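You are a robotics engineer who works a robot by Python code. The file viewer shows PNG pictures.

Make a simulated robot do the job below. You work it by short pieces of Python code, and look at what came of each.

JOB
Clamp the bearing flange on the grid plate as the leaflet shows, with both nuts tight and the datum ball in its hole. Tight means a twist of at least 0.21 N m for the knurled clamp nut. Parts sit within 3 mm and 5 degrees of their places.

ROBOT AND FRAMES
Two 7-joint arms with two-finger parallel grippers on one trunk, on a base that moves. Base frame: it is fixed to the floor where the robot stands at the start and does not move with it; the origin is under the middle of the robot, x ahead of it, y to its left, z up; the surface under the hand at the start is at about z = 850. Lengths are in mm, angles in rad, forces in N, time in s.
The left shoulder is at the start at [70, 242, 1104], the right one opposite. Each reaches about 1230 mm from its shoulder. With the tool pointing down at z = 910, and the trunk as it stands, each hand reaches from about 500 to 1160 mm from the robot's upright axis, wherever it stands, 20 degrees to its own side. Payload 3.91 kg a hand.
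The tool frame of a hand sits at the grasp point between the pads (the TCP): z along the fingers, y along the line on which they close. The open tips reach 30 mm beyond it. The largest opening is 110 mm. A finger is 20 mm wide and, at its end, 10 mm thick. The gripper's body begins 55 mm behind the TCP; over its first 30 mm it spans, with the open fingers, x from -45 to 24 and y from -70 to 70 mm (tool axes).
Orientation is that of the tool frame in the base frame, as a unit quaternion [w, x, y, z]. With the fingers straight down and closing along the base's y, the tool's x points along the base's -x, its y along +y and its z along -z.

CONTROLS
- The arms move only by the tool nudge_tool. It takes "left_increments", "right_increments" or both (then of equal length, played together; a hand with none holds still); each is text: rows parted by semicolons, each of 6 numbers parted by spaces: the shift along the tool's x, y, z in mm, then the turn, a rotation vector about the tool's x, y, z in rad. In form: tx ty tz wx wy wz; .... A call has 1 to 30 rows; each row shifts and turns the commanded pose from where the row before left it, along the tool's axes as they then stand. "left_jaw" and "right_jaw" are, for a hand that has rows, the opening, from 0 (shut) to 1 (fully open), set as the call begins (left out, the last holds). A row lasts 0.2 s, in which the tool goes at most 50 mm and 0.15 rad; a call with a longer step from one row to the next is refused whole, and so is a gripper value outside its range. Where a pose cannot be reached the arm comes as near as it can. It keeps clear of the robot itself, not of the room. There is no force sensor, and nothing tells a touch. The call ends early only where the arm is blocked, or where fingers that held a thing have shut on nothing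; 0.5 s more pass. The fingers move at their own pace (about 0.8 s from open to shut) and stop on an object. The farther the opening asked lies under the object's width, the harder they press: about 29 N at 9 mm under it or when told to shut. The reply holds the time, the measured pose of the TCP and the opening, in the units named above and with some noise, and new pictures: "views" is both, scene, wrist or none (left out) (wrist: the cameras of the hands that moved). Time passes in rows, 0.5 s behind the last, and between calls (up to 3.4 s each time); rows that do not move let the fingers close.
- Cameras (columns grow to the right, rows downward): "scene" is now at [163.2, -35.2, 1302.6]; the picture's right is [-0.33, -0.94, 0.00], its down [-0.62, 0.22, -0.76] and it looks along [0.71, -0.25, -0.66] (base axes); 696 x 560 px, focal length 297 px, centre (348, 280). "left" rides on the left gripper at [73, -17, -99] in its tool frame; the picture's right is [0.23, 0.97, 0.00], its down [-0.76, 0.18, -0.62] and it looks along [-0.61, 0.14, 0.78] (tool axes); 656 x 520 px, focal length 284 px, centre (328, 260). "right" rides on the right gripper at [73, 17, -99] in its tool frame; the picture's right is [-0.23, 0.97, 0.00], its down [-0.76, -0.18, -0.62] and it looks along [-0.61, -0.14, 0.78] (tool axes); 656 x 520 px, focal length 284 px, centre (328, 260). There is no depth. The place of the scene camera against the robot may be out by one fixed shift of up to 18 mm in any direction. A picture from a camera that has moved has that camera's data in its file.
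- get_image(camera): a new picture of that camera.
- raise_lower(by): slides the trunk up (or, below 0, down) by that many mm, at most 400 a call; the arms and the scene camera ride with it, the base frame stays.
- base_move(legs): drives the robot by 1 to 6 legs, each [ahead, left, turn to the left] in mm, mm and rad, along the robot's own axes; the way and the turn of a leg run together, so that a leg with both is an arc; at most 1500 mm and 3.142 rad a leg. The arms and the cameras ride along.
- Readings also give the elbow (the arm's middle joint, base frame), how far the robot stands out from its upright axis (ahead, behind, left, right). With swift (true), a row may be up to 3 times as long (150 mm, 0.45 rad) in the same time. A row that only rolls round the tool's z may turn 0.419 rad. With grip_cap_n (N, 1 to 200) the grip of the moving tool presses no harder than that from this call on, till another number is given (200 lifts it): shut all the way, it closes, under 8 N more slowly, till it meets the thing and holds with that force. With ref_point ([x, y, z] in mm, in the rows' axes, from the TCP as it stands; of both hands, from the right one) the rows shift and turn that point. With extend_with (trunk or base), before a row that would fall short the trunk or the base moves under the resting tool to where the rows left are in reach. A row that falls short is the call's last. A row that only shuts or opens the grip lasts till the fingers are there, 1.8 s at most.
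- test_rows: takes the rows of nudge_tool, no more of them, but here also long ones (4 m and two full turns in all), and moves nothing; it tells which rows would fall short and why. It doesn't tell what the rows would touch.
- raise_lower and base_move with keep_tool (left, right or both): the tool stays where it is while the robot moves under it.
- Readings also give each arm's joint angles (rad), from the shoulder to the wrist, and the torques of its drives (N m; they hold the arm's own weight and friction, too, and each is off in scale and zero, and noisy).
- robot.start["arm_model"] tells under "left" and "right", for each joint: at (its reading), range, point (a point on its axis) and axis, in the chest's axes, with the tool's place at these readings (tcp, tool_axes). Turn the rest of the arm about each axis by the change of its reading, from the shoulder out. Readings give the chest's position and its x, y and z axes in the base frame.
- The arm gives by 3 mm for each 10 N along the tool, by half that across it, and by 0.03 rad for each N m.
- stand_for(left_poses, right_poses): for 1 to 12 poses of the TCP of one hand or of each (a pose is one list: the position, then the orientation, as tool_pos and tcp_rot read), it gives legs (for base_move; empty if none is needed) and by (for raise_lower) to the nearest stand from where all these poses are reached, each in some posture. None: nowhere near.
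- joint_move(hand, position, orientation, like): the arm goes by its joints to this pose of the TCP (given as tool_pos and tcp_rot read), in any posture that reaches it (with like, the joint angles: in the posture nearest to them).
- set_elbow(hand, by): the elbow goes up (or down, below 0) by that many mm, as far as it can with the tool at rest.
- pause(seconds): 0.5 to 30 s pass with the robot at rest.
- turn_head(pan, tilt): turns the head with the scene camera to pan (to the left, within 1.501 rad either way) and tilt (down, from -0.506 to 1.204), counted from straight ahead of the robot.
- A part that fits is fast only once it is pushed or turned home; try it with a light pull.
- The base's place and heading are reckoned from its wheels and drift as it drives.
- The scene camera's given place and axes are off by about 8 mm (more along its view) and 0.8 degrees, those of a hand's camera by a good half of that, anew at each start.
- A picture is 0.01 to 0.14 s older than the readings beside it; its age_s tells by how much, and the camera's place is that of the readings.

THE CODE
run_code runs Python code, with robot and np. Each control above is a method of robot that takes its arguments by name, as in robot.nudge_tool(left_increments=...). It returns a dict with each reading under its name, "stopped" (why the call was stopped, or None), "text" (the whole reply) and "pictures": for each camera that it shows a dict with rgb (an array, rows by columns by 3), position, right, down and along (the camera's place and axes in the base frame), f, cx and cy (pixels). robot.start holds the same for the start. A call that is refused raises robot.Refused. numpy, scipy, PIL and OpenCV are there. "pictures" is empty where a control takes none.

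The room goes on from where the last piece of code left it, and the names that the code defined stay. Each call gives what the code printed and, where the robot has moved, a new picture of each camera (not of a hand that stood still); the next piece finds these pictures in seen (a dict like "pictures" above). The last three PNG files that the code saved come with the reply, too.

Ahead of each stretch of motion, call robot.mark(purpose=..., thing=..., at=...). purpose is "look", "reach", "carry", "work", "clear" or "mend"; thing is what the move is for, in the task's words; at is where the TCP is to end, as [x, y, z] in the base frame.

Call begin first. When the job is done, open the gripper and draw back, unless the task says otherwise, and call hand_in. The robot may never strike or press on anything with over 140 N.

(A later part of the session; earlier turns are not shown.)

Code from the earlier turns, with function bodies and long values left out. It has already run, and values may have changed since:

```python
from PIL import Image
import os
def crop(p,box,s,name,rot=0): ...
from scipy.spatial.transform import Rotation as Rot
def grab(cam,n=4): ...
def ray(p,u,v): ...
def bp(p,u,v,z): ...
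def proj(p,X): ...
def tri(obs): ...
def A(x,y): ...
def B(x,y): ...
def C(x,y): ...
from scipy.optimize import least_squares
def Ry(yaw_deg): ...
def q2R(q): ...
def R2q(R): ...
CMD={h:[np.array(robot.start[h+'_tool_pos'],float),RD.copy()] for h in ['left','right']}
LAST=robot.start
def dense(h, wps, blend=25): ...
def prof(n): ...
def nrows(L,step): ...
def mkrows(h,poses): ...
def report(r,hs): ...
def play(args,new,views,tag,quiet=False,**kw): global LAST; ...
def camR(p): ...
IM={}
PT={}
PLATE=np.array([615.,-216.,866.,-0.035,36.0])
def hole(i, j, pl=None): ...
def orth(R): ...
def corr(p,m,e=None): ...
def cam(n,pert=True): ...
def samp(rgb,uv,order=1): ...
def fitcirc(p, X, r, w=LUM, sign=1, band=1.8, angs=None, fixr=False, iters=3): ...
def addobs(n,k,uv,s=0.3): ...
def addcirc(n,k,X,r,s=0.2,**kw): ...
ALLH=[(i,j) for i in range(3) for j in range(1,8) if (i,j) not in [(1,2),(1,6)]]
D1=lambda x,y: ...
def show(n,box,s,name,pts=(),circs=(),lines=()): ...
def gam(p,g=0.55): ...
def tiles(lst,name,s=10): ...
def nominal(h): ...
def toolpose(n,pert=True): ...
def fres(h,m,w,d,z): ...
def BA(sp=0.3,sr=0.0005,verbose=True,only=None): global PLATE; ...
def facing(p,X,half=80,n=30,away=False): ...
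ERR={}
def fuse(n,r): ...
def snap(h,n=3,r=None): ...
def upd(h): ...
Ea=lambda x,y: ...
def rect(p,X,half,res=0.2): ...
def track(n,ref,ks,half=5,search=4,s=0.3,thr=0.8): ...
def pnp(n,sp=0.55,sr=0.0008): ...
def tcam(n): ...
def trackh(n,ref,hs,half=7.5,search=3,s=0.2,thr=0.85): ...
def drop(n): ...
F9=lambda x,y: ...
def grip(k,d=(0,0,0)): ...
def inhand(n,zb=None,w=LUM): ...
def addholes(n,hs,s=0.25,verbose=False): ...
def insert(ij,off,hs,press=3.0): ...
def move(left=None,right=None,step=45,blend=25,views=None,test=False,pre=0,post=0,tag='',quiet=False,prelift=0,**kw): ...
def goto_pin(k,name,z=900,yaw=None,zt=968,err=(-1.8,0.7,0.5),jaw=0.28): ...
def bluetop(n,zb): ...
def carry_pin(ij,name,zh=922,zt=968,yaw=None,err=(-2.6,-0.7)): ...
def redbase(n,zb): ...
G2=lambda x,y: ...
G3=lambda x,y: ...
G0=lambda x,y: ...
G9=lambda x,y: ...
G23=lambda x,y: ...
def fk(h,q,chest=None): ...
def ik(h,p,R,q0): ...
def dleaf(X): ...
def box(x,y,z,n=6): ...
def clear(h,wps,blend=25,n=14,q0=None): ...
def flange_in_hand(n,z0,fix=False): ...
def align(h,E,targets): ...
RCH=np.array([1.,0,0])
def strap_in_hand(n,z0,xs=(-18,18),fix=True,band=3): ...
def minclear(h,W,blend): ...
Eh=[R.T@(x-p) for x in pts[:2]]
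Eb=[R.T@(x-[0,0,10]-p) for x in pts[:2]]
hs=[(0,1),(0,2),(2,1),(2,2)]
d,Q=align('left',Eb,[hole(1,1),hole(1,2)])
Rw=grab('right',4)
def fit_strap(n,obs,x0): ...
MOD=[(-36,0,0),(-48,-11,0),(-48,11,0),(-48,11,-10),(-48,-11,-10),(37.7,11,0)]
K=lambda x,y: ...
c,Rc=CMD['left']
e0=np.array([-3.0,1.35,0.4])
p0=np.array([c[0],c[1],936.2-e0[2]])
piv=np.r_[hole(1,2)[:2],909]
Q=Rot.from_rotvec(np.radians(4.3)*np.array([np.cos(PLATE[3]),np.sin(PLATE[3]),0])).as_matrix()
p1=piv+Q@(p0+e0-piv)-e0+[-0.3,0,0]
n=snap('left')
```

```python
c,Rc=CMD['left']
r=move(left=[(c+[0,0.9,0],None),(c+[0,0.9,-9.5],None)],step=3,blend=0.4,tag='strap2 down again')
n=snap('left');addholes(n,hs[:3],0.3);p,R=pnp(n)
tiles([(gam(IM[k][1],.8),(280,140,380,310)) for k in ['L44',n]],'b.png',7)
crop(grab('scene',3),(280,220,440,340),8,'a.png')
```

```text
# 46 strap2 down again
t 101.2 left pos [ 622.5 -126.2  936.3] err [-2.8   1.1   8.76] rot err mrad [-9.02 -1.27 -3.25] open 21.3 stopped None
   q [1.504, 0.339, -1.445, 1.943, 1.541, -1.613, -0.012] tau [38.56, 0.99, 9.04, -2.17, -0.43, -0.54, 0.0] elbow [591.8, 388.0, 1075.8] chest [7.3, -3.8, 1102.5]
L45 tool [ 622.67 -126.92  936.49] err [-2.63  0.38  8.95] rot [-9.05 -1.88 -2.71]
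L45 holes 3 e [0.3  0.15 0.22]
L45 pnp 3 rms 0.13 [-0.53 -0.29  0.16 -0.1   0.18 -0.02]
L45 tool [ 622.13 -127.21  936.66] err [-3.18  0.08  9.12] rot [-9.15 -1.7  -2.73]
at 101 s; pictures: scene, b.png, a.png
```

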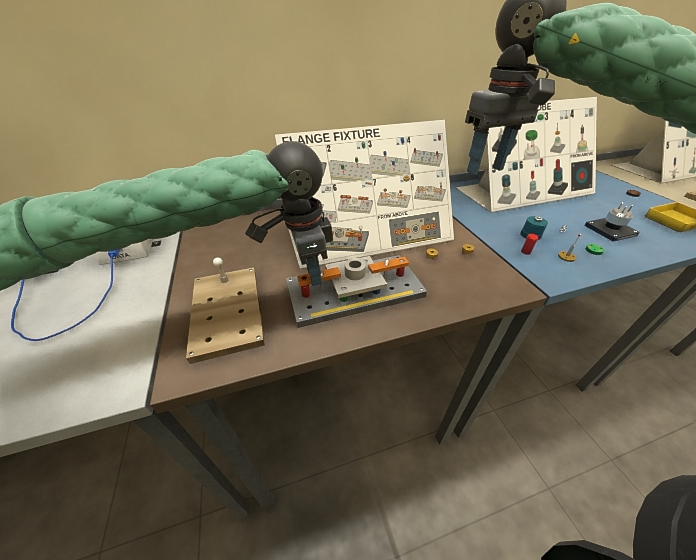

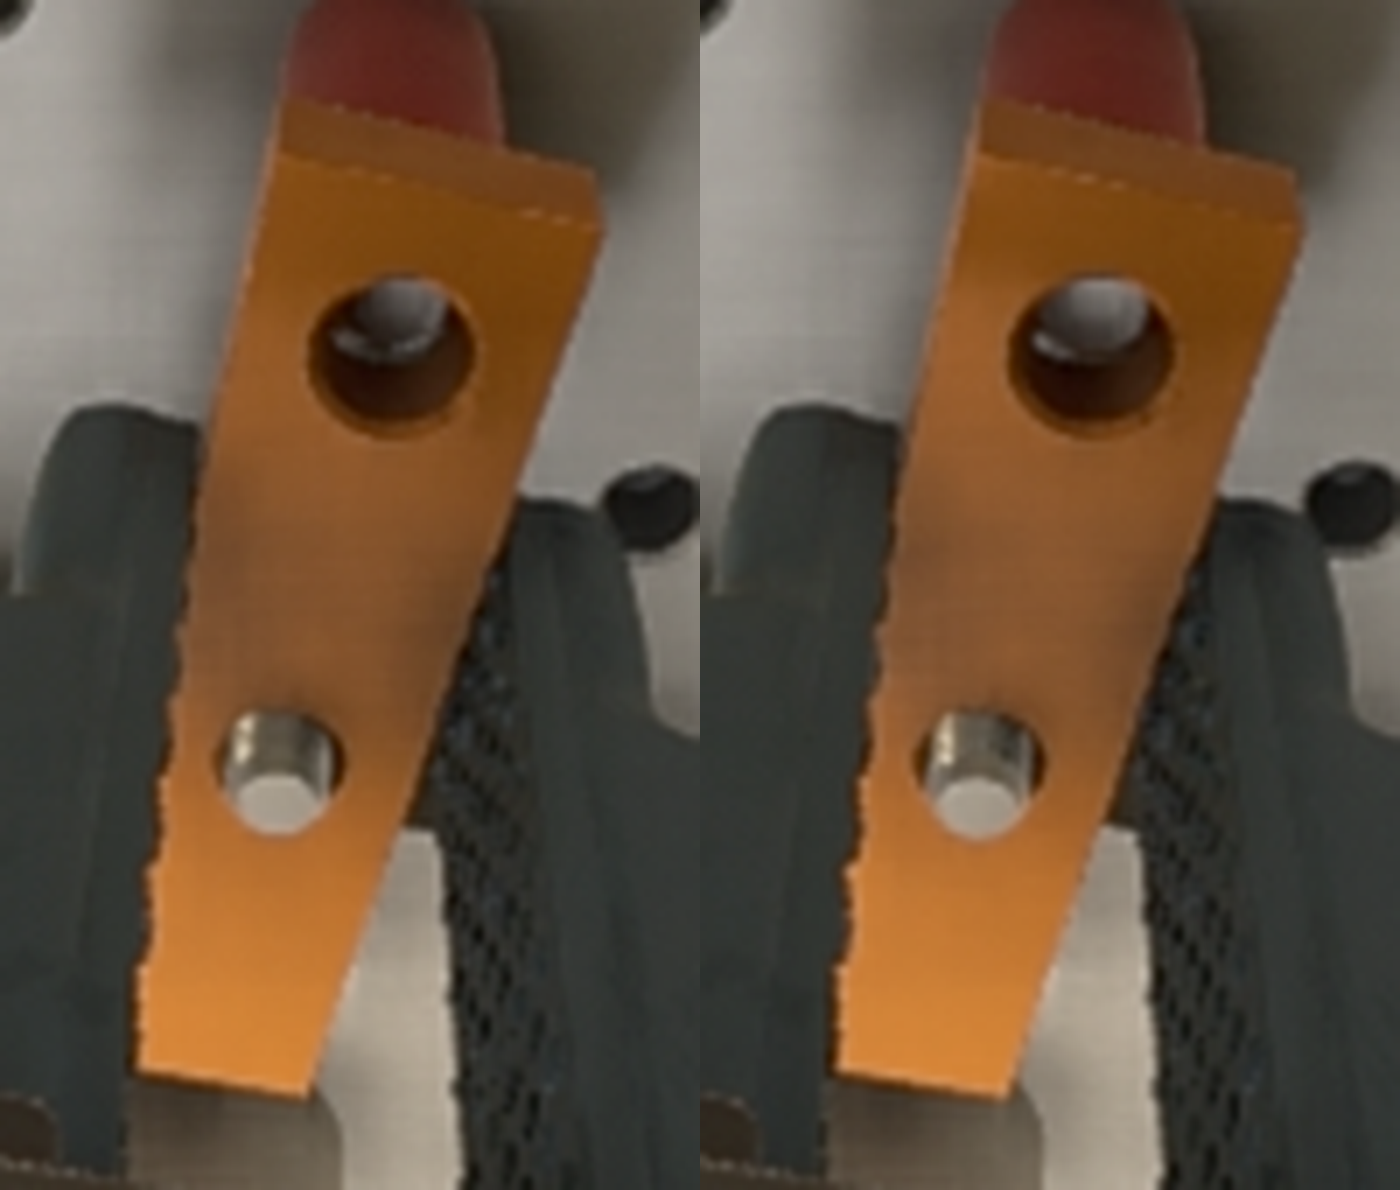

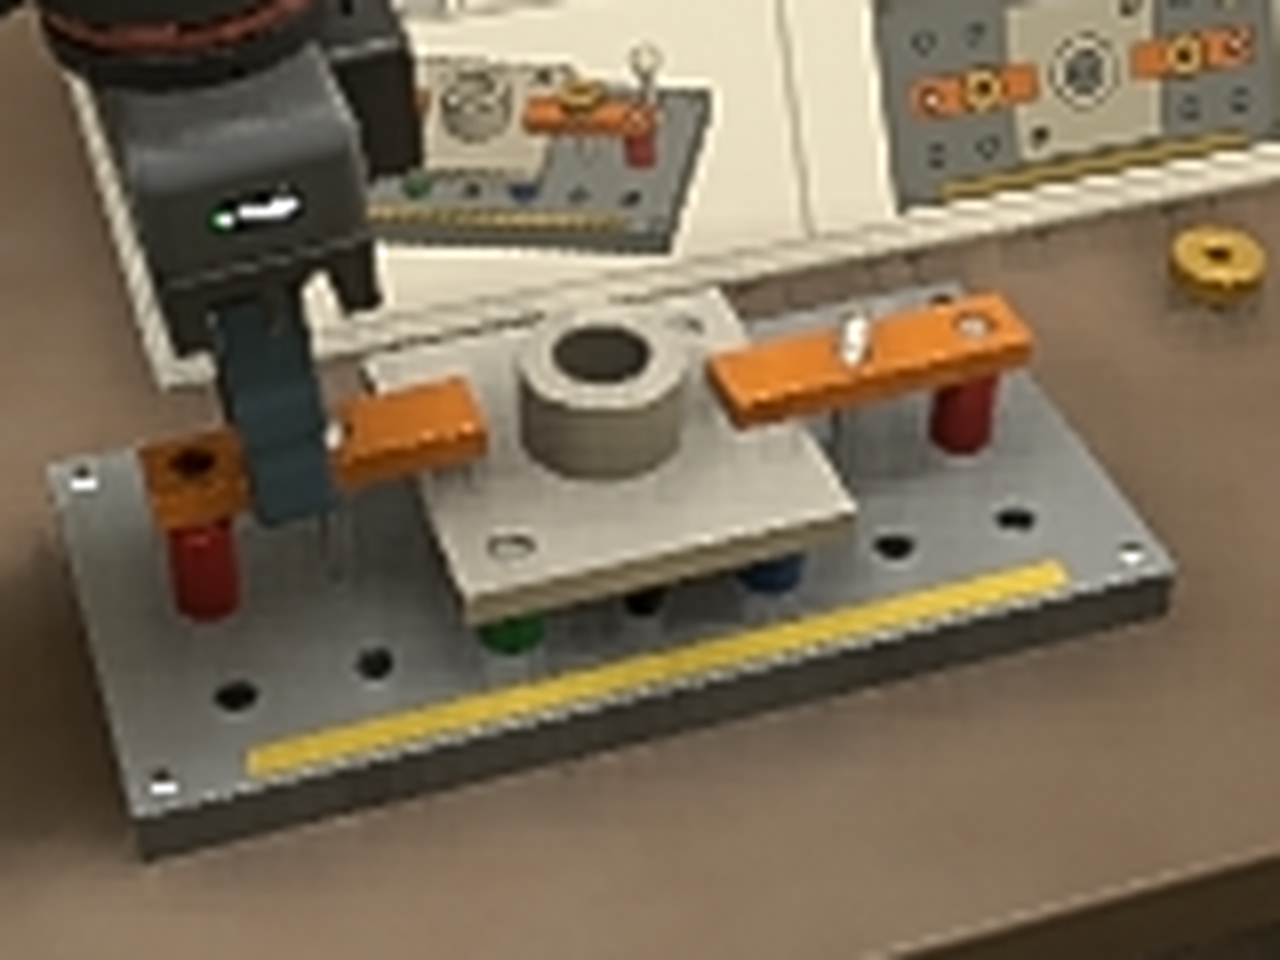

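```python
K=lambda x,y:(280+(x-700)/7,140+y/7)
K4=lambda x,y:(280+x/7,140+y/7)
M2=MOD+[(0,0,0)]
x45=fit_strap('L45',list(zip(M2,[K(1092,357),K(971,155),K(1308,229),K(1294,172),K(981,97),K(1007,1101),K(981,757)])),np.r_[621,-142,913,-1.6,0,0])
x44=fit_strap('L44',list(zip(M2,[K4(392,357),K4(271,155),K4(608,229),K4(594,172),K4(281,97),K4(307,1101),K4(281,757)])),np.r_[621,-142,913,-1.6,0,0])
print('stud top L45',bp(cam('L45'),*K(976,810),920.5),'L44',bp(cam('L44'),*K4(276,807),920.5),hole(1,2))
st=hole(1,2)
ims=[]
for m,bx in [('L6',(400,160,480,250)),('L33',(195,55,275,145))]:
    show(m,bx,9,'t.png',circs=[(np.r_[st[:2],z],4) for z in (866.5,904.5,920.5)]);ims.append(np.array(Image.open('t.png')))
os.remove('t.png');Image.fromarray(np.hstack(ims)).save('a.png')
tiles([(gam(IM['L11'][1],.8),(225,215,285,300)),(gam(IM['L5'][1],.8),(390,135,450,220))],'b.png',12)
```

```text
L45 mid hole [ 621.77 -143.66  913.85] yaw,pitch(toe down),roll [-92.23  -2.43   0.51] res [ 0.36  0.2   0.52 -0.5  -0.48  0.32 -0.34 -0.08 -0.13 -0.31  0.17 -0.4  -0.11  0.8 ] sd [0.1  0.24 0.39 0.13 0.32 0.42]
L44 mid hole [ 621.91 -143.84  913.99] yaw,pitch(toe down),roll [-92.16  -1.66   0.45] res [ 0.36  0.2   0.51 -0.51 -0.49  0.33 -0.32 -0.07 -0.11 -0.31  0.18 -0.39 -0.11  0.79] sd [0.1  0.24 0.39 0.13 0.32 0.42]
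stud top L45 [ 621.52 -142.8   920.5 ] L44 [ 621.63 -142.9   920.5 ] [ 621.52 -142.28  865.88]
at 101 s; pictures: a.png, b.png
```

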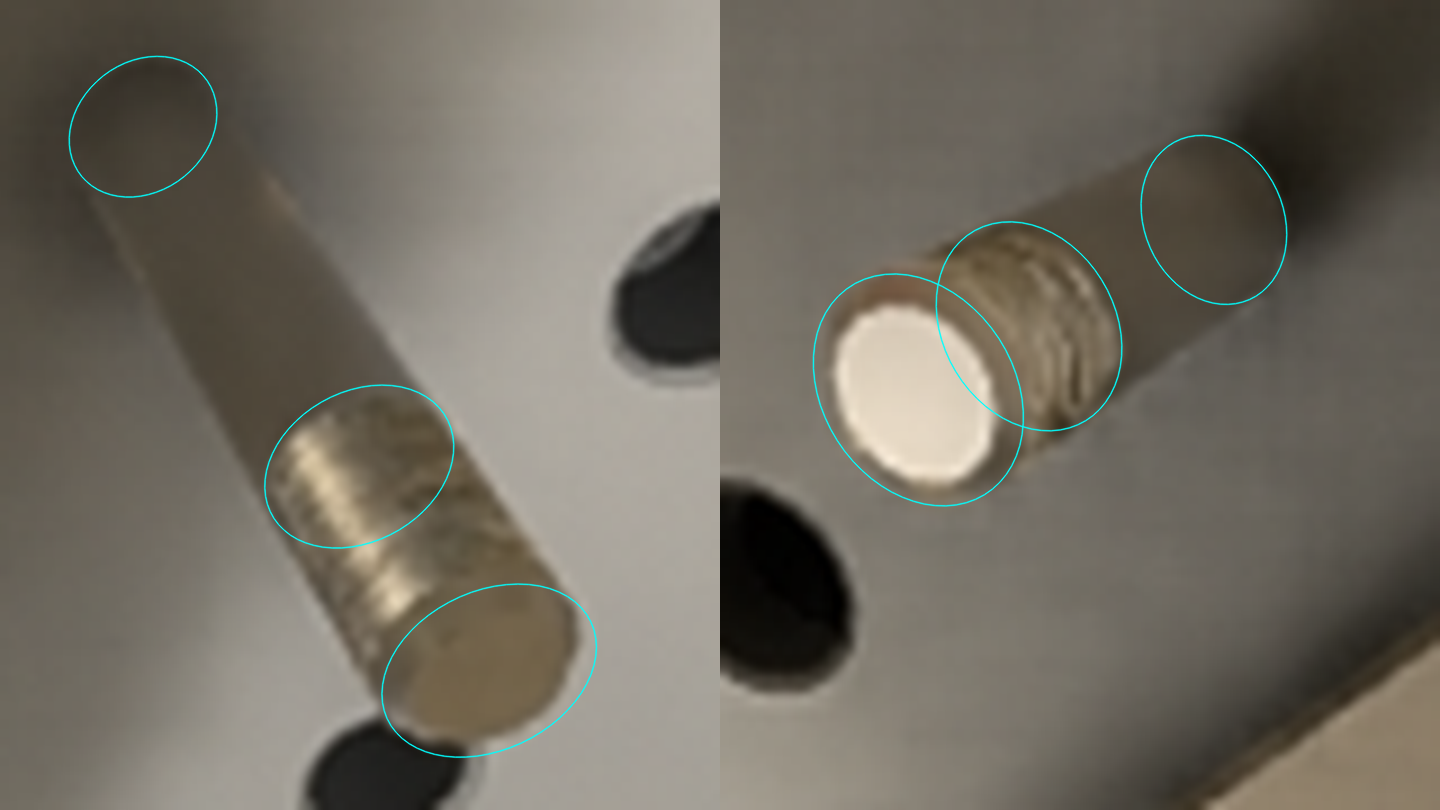

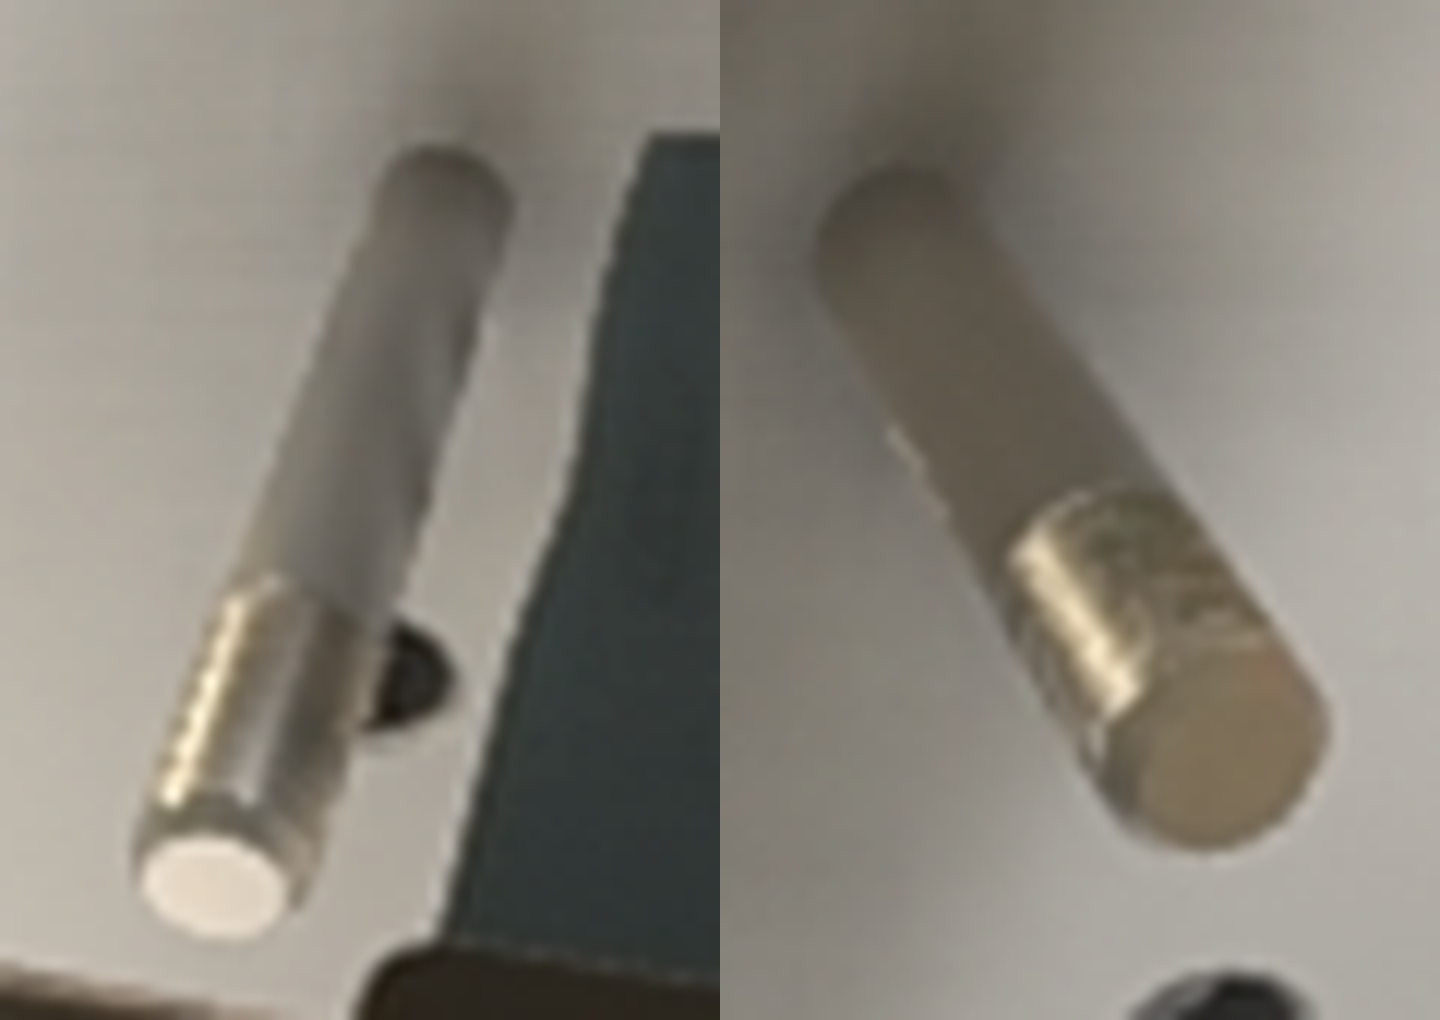

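```python
c,Rc=CMD['left']
Q=Rot.from_rotvec(np.radians(1.0)*np.array([np.cos(PLATE[3]),np.sin(PLATE[3]),0])).as_matrix()
p0=np.array([c[0],c[1],938.2]);e0=np.array([-3.1,0,0.2])
p1=piv+Q@(p0+e0-piv)-e0+[-0.2,1.2,0]
r=move(left=[(p0,None),(p1,Q@Rc)],step=6,blend=0.5,tag='centre strap2')
n=snap('left');addholes(n,hs[:3],0.3);p,R=pnp(n)
x46=fit_strap(n,list(zip(M2,[K(1092,357),K(971,155),K(1308,229),K(1294,172),K(981,97),K(1007,1101),K(981,757)])),np.r_[621,-142,913,-1.6,0,0])
tiles([(gam(IM[k][1],.8),(280,140,380,310)) for k in ['L45',n]],'b.png',7)
```

```text
# 47 centre strap2
t 102.4 left pos [ 622.3 -126.1  938.1] err [-2.78  0.51 -0.36] rot err mrad [-5.23  0.34 -6.13] open 21.4 stopped None
   q [1.513, 0.333, -1.449, 1.943, 1.55, -1.632, -0.009] tau [47.84, 0.16, 16.88, 0.12, 0.0, -0.63, 0.15] elbow [591.5, 384.5, 1077.4] chest [9.1, -5.3, 1103.3]
L46 tool [ 622.51 -126.56  938.47] err [-2.58  0.05  0.02] rot [-5.65 -0.56 -4.78]
  bad hole L46 2 1 5.1 0.4049999092015246 0.7708333333333334
L46 holes 2 e [0.29 0.11]
L46 pnp 2 rms 0.19 [-0.53  0.26  0.13  0.04  0.18 -0.08]
L46 tool [ 621.95 -126.3   938.6 ] err [-3.14  0.31  0.14] rot [-5.61 -0.37 -4.86]
L46 mid hole [ 621.54 -142.27  915.45] yaw,pitch(toe down),roll [-92.34  -1.23   0.47] res [ 0.36  0.2   0.52 -0.5  -0.48  0.32 -0.33 -0.08 -0.12 -0.31  0.18 -0.4  -0.11  0.8 ] sd [0.1  0.23 0.39 0.13 0.32 0.42]
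at 102 s; pictures: scene, b.png
```

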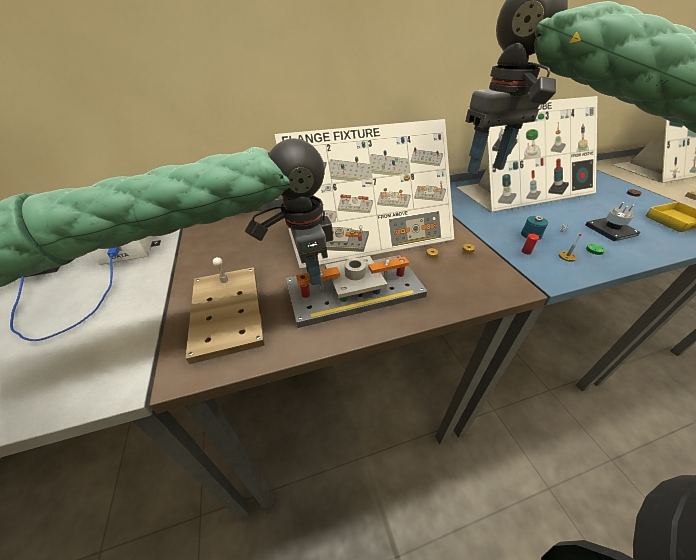

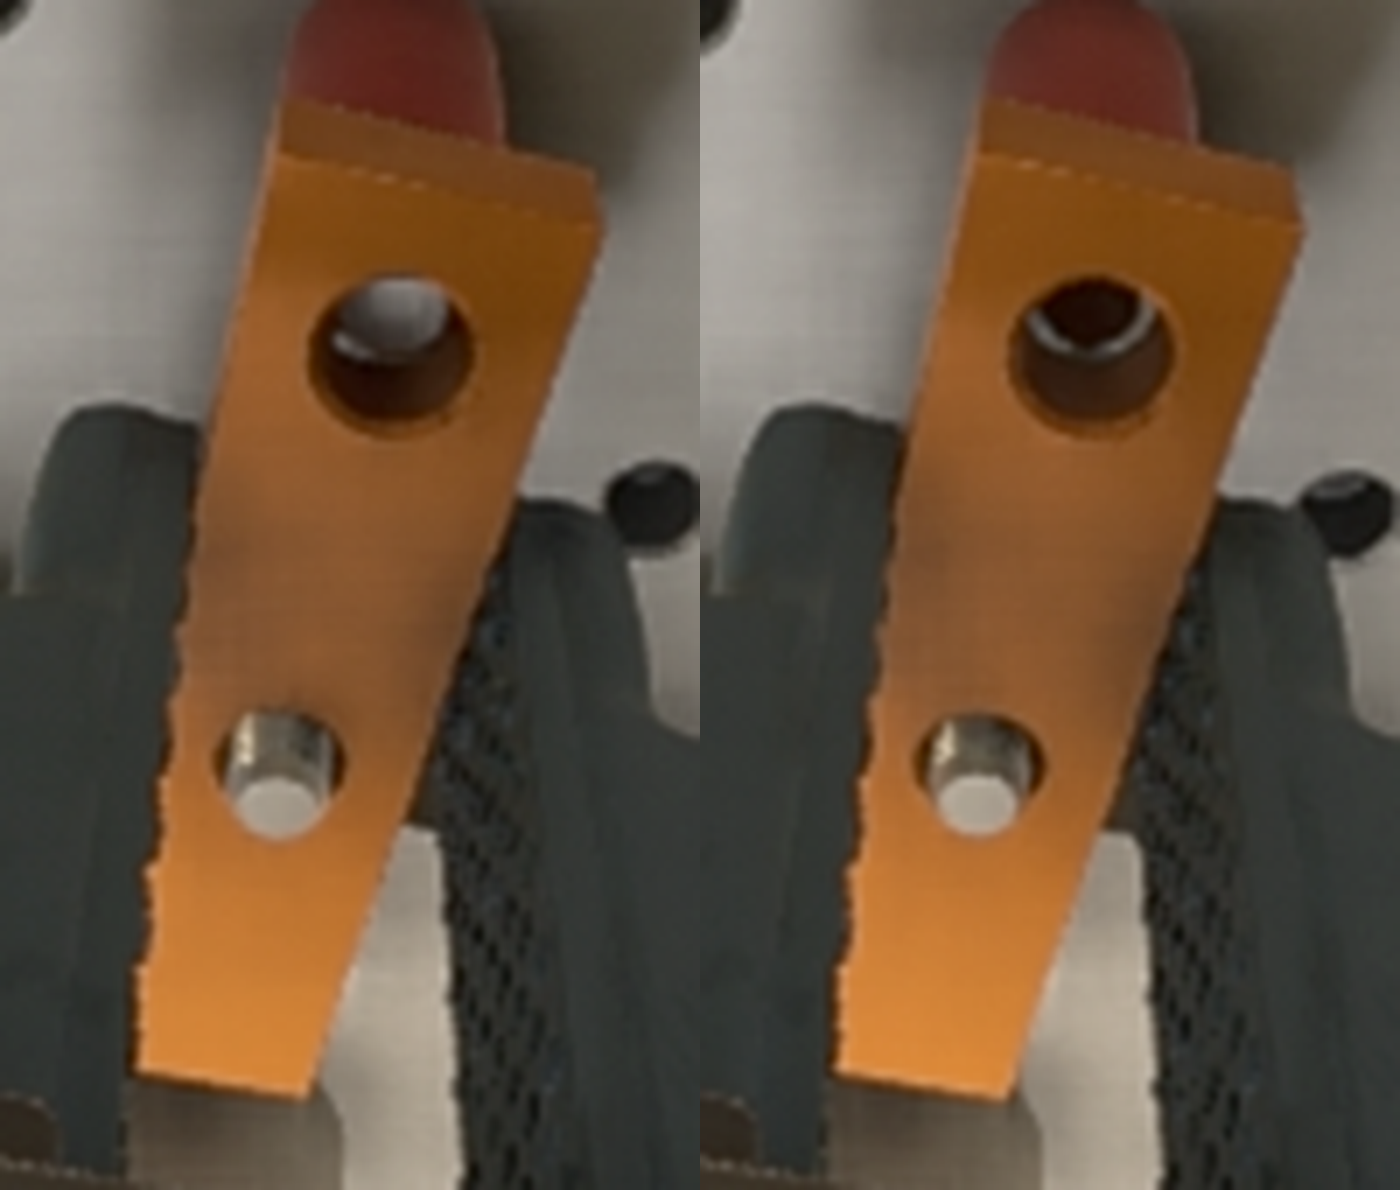

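```python
c,Rc=CMD['left']
r=move(left=[(c+[0,-0.3,-0.5],None),(c+[0,-0.3,-5.2],None)],step=3,blend=0.2,tag='past shoulder')
n=snap('left')
if ERR['left'][2]<1.8:
    r=move(left=[(CMD['left'][0]+[0,0,-5.5],None)],step=3,tag='seat strap2')
    n=snap('left')
addholes(n,hs[:3],0.3);p,R=pnp(n)
x46=fit_strap(n,list(zip(M2,[K(1092,357),K(971,155),K(1308,229),K(1294,172),K(981,97),K(1007,1101),K(981,757)])),np.r_[621,-142,913,-1.6,0,0])
tiles([(gam(IM[k][1],.8),(280,140,380,310)) for k in ['L46',n]],'b.png',7)
crop(grab('scene',3),(280,220,440,340),8,'a.png')
```

```text
# 48 past shoulder
t 103.0 left pos [ 622.4 -126.8  934.3] err [-2.68  0.11  1.04] rot err mrad [-0.96  1.74 -3.34] open 21.4 stopped None
   q [1.51, 0.332, -1.452, 1.941, 1.543, -1.63, -0.009] tau [48.51, -0.11, 17.82, -0.21, -0.2, 0.1, 0.03] elbow [593.2, 382.0, 1076.7] chest [9.2, -5.1, 1103.3]
L47 tool [ 622.01 -127.1   933.93] err [-3.08 -0.19  0.67] rot [-2.46  0.95 -3.01]
# 49 seat strap2
t 103.9 left pos [ 621.7 -127.3  928.6] err [-3.38 -0.39  0.84] rot err mrad [-0.96  1.74 -3.34] open 21.4 stopped None
   q [1.504, 0.332, -1.457, 1.939, 1.538, -1.627, -0.009] tau [47.32, 0.3, 16.81, -0.38, -0.29, -0.01, 0.14] elbow [595.1, 383.1, 1073.8] chest [9.0, -5.1, 1103.4]
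L48 tool [ 622.5  -126.94  928.78] err [-2.59 -0.03  1.02] rot [-1.8   0.97 -3.12]
L48 holes 3 e [0.26 0.08 0.16]
L48 pnp 3 rms 0.13 [ 0.17 -0.15  0.45 -0.12 -0.07  0.05]
L48 tool [ 622.68 -127.1   929.24] err [-2.41 -0.19  1.48] rot [-1.92  0.89 -3.07]
L48 mid hole [ 622.28 -142.99  906.02] yaw,pitch(toe down),roll [-92.23  -1.02   0.43] res [ 0.35  0.2   0.51 -0.51 -0.49  0.33 -0.32 -0.07 -0.11 -0.31  0.18 -0.39 -0.11  0.79] sd [0.1  0.23 0.39 0.13 0.32 0.42]
at 104 s; pictures: scene, left, b.png, a.png
```

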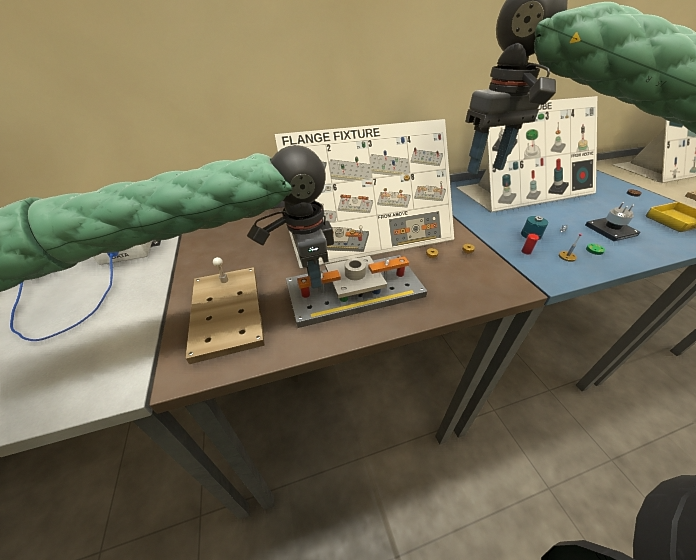

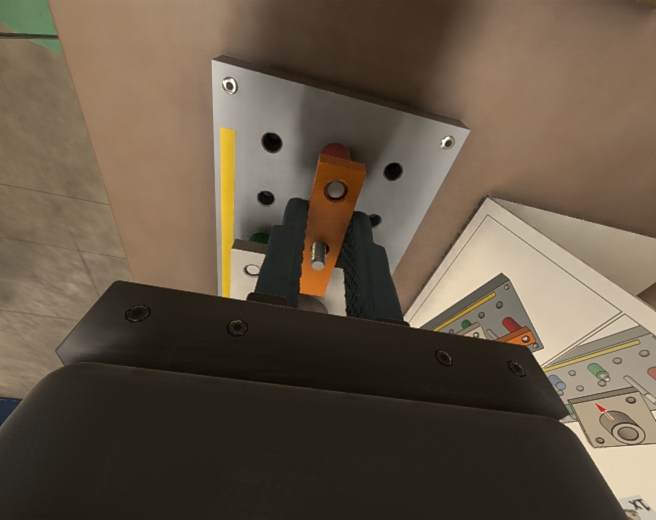

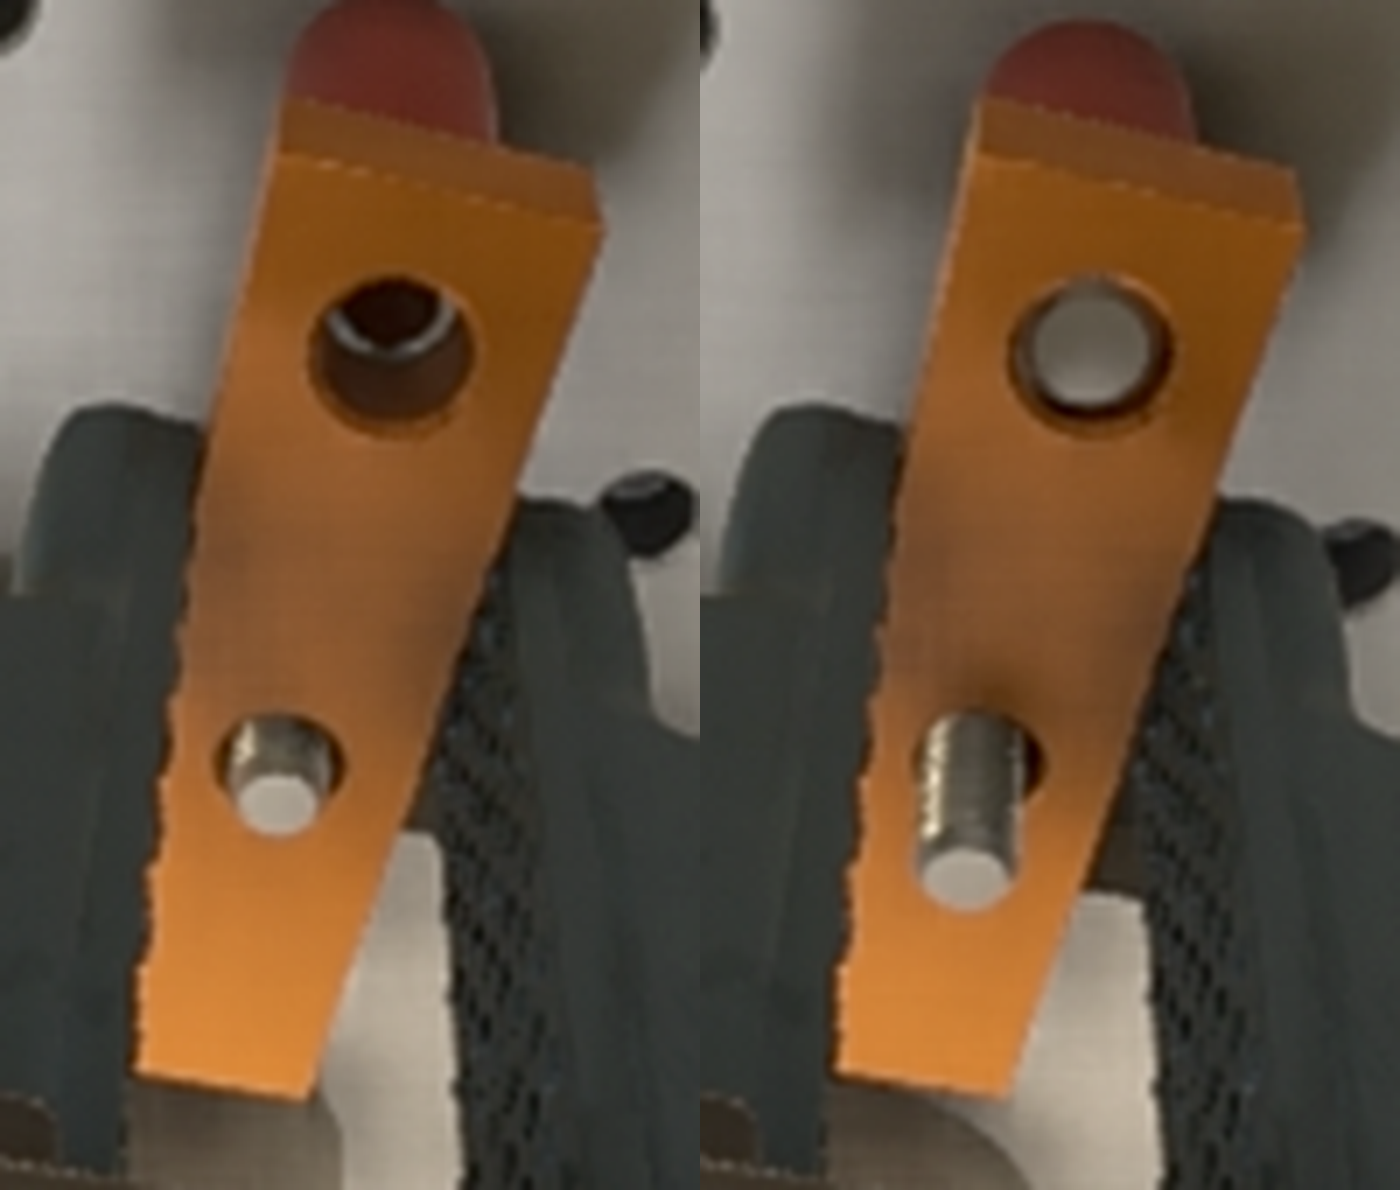

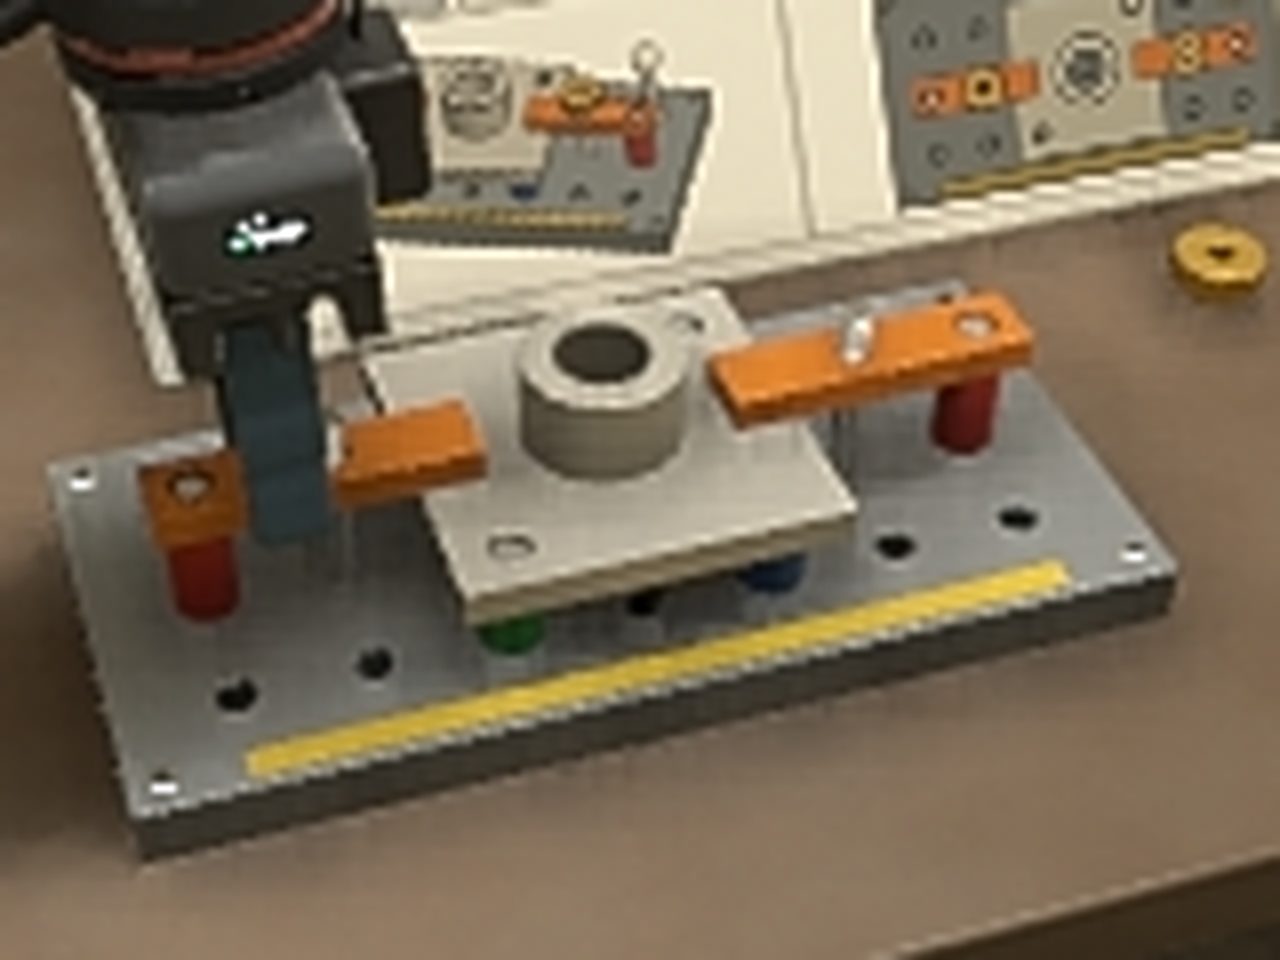

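```python
for k,a,b in [('nut1',B(1078,155),C(478,171)),('nut2',B(1332,123),C(304,187))]:
    addobs('S0',k,a,0.4);X=bp(cam('R0'),*b,863)
    addcirc('R0',k,X,4.4,w=RCH,band=3,s=0.3);addcirc('R1',k,X,4.4,w=RCH,band=3,s=0.25)
addobs('L32','nut1',(100+1235/3.2,1046/3.2),0.5)
for m in ['L35','L37','L38','L43','L44','L45','L46','L48','L24','L33']: drop(m)
BA(0.55,0.0008,only=['nut1','nut2','ball','stud1','stud2','R0','R1'])
print(fitcirc(cam('R1'),PT['nut1'],15,w=np.array([1,0,-1.]),sign=-1))
c=CMD['left'][0];N=PT['nut1'];Bp=PT['ball']
WL=[([c[0],c[1],975],None),([Bp[0]+2.8,Bp[1],980],-90)]
WR=[([N[0],N[1],960],15),([N[0]+2,N[1]+1,915],20)]
t=move(left=WL,right=WR,test=True);print(minclear('right',WR+[([N[0],N[1],882],None)],25))
assert t['text'].startswith('every')
robot.mark(purpose='reach',thing='first knurled clamp nut',at=[round(float(N[0])),round(float(N[1])),882])
r=move(left=WL,right=WR,step=32,blend=22,pre=2,prelift=0.5,left_jaw=0.33,right_jaw=0.42,tag='over nut1')
n=snap('right');nl=snap('left')
show(n,(200,60,656,330),3.2,'a.png',pts=[N],circs=[(hole(*h),5.2) for h in ALLH])
```

```text
R0 nut1 [ 669.   -442.22  863.  ] r 4.02 e 0.08 in 1.00
  R1 nut1 [ 669.69 -441.57  863.  ] r 4.11 e 0.07 in 1.00
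  R0 nut2 [ 654.38 -540.29  863.  ] r 3.94 e 0.16 in 1.00
  R1 nut2 [ 654.98 -539.54  863.  ] r 4.00 e 0.07 in 1.00
left [ 0.34 -0.9  -6.12 -1.55  6.57 -6.67] +- [0.16 0.45 0.63 0.9  0.86 0.68]
right [-3.59  2.14 -1.8   4.06 -2.18 -3.69] +- [0.2  0.49 0.64 1.6  1.14 0.87]
scene [-3.47 -4.24  6.72 -4.4  -0.04  6.71] +- [1.26 1.44 0.99 2.01 1.84 1.25]
plate [ 618.97 -214.32  865.81   -2.07   36.04] +- [0.16 0.22 0.77 0.04 0.03]
   ball [728.49  52.52 919.94] +- [0.42 0.3  0.82]
   nut1 [ 669.28 -441.72  863.76] +- [0.35 0.43 0.93]
   nut2 [ 654.62 -539.37  864.08] +- [0.43 0.6  1.17]
   stud1 [ 621.3  -142.27  920.19] +- [0.2  0.24 0.82]
   stud2 [ 616.2  -286.45  920.7 ] +- [0.23 0.3  0.8 ]
R0 13 rms 0.44 max 1.21 fbore [-0.48 -0.26  0.17 -0.01  0.33 -0.19]
R1 15 rms 0.14 max 0.30 ('h', 0, 5) [ 0.44  0.05  0.05  0.15 -0.17 -0.24]
(array([ 669.03, -441.77,  863.76]), np.float64(14.214018954775279), np.float64(0.19137189002587718), np.float64(0.9583333333333334))
8 every row is in reach
32.461170621256905
# 50 over nut1
t 107.7 left pos [729.4  52.1 981.9] err [-1.89 -0.42  1.9 ] rot err mrad [-0.   -2.83 -5.66] open 36.1 stopped None
   q [1.56, 0.597, -1.417, 1.869, 1.599, -1.71, -0.302] tau [48.39, -0.22, 17.46, -0.51, -0.09, -0.21, 0.07] elbow [536.7, 517.2, 1104.6] chest [9.8, -3.0, 1104.0]
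t 107.7 right pos [ 670.1 -440.3  916.4] err [-1.19  0.42  1.4 ] rot err mrad [-2.32  1.62 -3.32] open 46.5 stopped None
   q [1.665, 1.269, -1.66, 2.012, -1.553, 1.557, -2.744] tau [21.32, -4.36, 18.61, 1.97, -1.18, -0.15, -0.43] elbow [265.2, -748.9, 1117.2] chest [9.8, -3.0, 1104.0]
R2 tool [ 668.92 -441.08  916.59] err [-2.37 -0.35  1.59] rot [-1.5   0.86 -3.74]
L49 tool [728.9   52.   980.64] err [-2.4  -0.52  0.64] rot [-0.1  -0.66 -5.28]
at 108 s; pictures: scene, right, left, a.png
```

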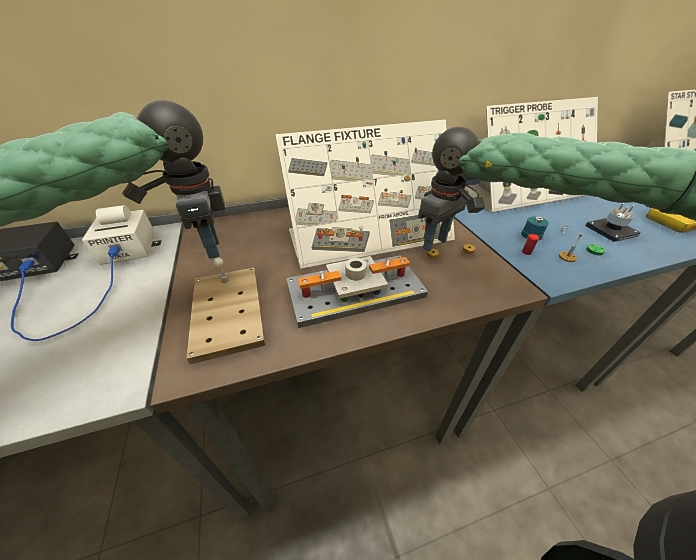

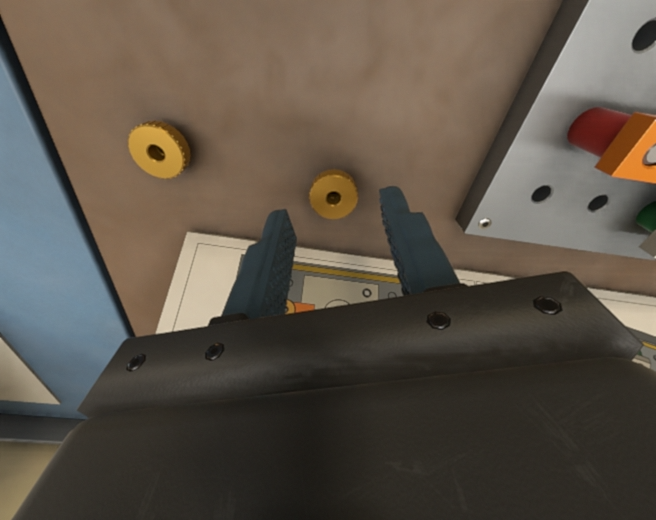

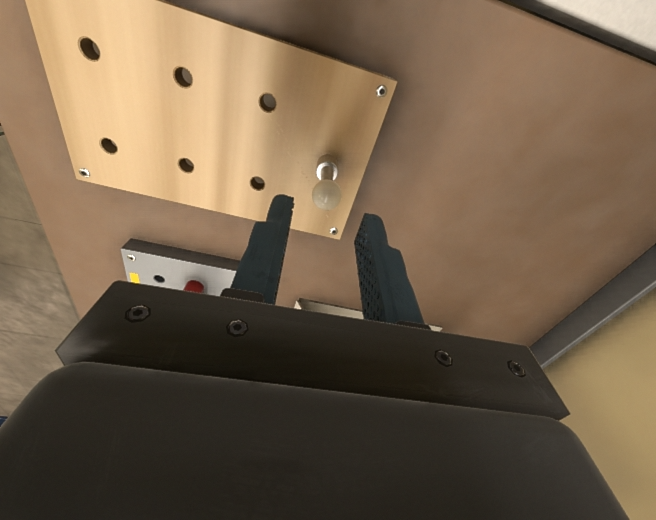

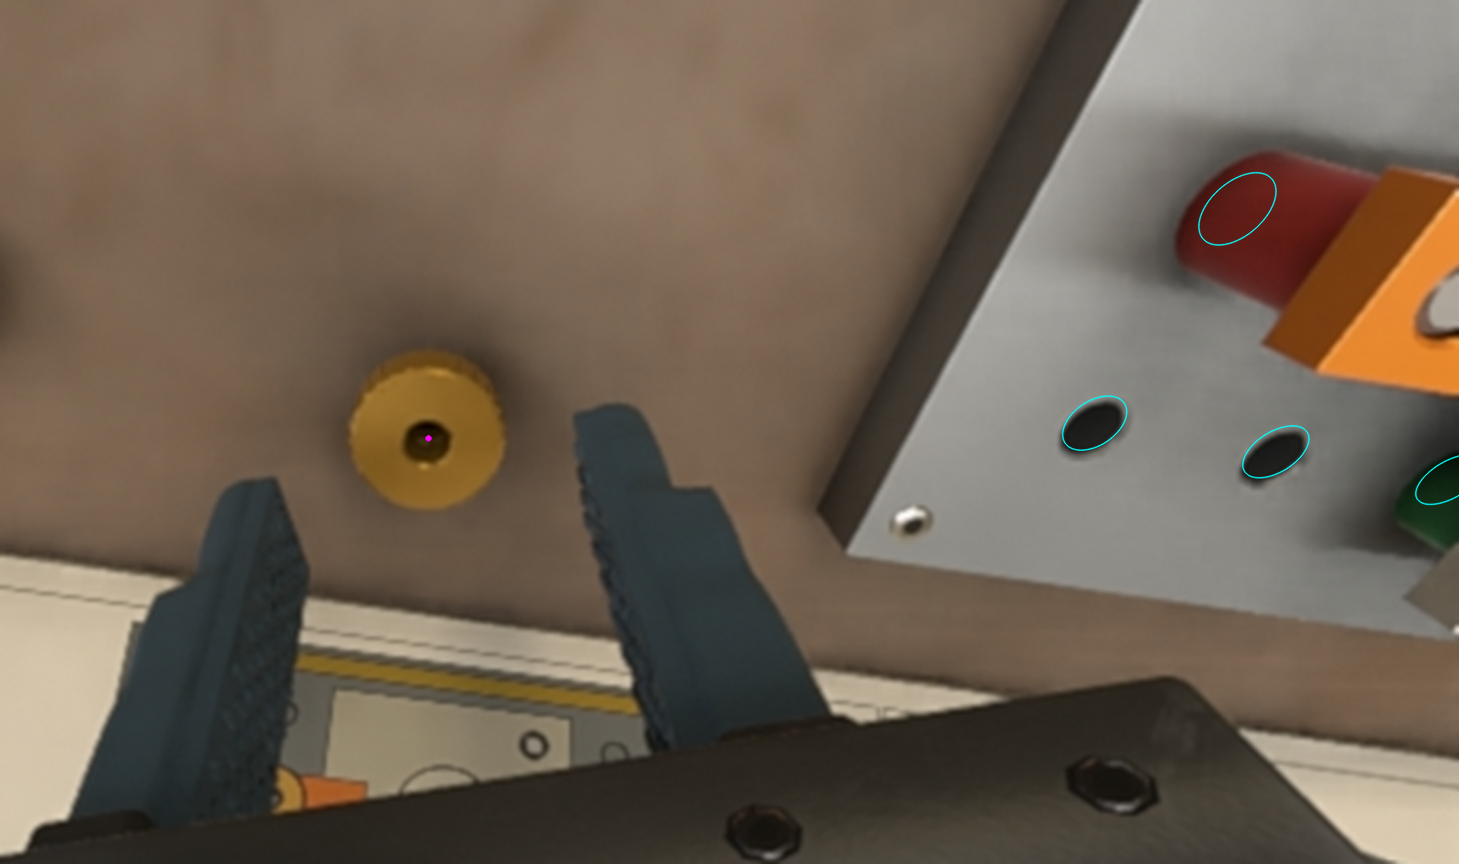

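```python
YEL=np.array([0.6,0.4,-1.])
addholes(n,[(2,7),(2,6)])
def nuttop(p,X,band=2.0,half=95,**kw): return fitcirc(p,X,14.7,w=YEL,sign=-1,band=band,angs=facing(p,np.array(X,float),half,40,away=True),**kw)
for m in ['R0','R1','R2']:
    for k in ['nut1','nut2']:
        o=nuttop(cam(m),PT[k]);o2=fitcirc(cam(m),PT[k],4.1,w=RCH);print(m,k,o,o2[0]-o[0])
        addobs(m,k,proj(cam(m),o2[0]),0.3)
BA(0.55,0.0008,only=['nut1','nut2','R0','R1','R2']);upd('right')
N=PT['nut1']
show(n,(293,155,373,235),8,'t1.png',circs=[(N,14.8),(N-[0,0,8],14.8),(N,4.1)]);show(n,(118,110,198,190),8,'t2.png',circs=[(PT['nut2'],14.8),(PT['nut2']-[0,0,8],14.8)])
Image.fromarray(np.hstack([np.array(Image.open(f)) for f in ['t1.png','t2.png']])).save('a.png')
show('L32',(460,298,510,348),12,'t1.png',circs=[(N,14.8),(N-[0,0,8],14.8)]);show('S0',(421,241,446,266),24,'t2.png',circs=[(N,14.8),(N-[0,0,8],14.8),(np.r_[N[:2],848.6],8)])
Image.fromarray(np.hstack([np.array(Image.open(f)) for f in ['t1.png','t2.png']])).save('b.png')
os.remove('t1.png');os.remove('t2.png')
print([l for l in LAST['text'].split('\n') if 'allow' in l])
```

```text
R2 holes 2 e [0.15 0.22]
R0 nut1 (array([ 669.15, -442.08,  863.76]), np.float64(14.79241471893709), np.float64(0.15005963222803764), np.float64(1.0)) [-0.01  0.25  0.  ]
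R0 nut2 (array([ 654.68, -539.46,  864.08]), np.float64(14.5034868392327), np.float64(0.11301738053047172), np.float64(1.0)) [-0.08 -0.    0.  ]
R1 nut1 (array([ 669.33, -441.66,  863.76]), np.float64(14.006216028597018), np.float64(0.0751617203929662), np.float64(1.0)) [ 0.1  -0.04  0.  ]
R1 nut2 (array([ 654.42, -539.27,  864.08]), np.float64(14.13471970768166), np.float64(0.13370680306270444), np.float64(1.0)) [ 0.22 -0.09  0.  ]
R2 nut1 (array([ 669.89, -441.82,  863.76]), np.float64(14.264309194353496), np.float64(0.07691355631696917), np.float64(1.0)) [ 0.26 -0.06  0.  ]
R2 nut2 (array([ 655.38, -539.39,  864.08]), np.float64(14.022842769776732), np.float64(0.0698750615766186), np.float64(1.0)) [-0.06 -0.11  0.  ]
left [ 0.34 -0.89 -6.17 -1.55  6.66 -6.79] +- [0.15 0.45 0.63 0.9  0.85 0.67]
right [-3.59  2.15 -1.85  4.1  -2.13 -4.06] +- [0.2  0.49 0.64 1.57 1.1  0.84]
scene [-3.4  -4.35  6.68 -4.49 -0.16  6.64] +- [1.25 1.44 0.98 2.   1.83 1.24]
plate [ 619.01 -214.33  865.86   -2.06   36.04] +- [0.16 0.2  0.75 0.04 0.03]
   nut1 [ 669.36 -441.79  863.71] +- [0.33 0.33 0.87]
   nut2 [ 654.71 -539.47  863.88] +- [0.41 0.56 1.08]
R0 13 rms 0.44 max 1.21 fbore [-0.4  -0.22  0.17  0.08  0.25 -0.27]
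R1 15 rms 0.15 max 0.30 ('h', 0, 5) [ 0.54  0.03  0.12  0.22 -0.24 -0.38]
R2 4 rms 0.13 max 0.22 ('h', 2, 6) [-0.66  0.1  -0.23 -0.21  0.21  0.37]
R2 tool [ 668.23 -440.97  916.34] err [-3.05 -0.24  1.34] rot [-1.71  1.07 -3.37]
["left joints allow a turn about the tool's z of: [2.618, -3.316]", "right joints allow a turn about the tool's z of: [5.76, -0.175]"]
at 108 s; pictures: a.png, b.png
```

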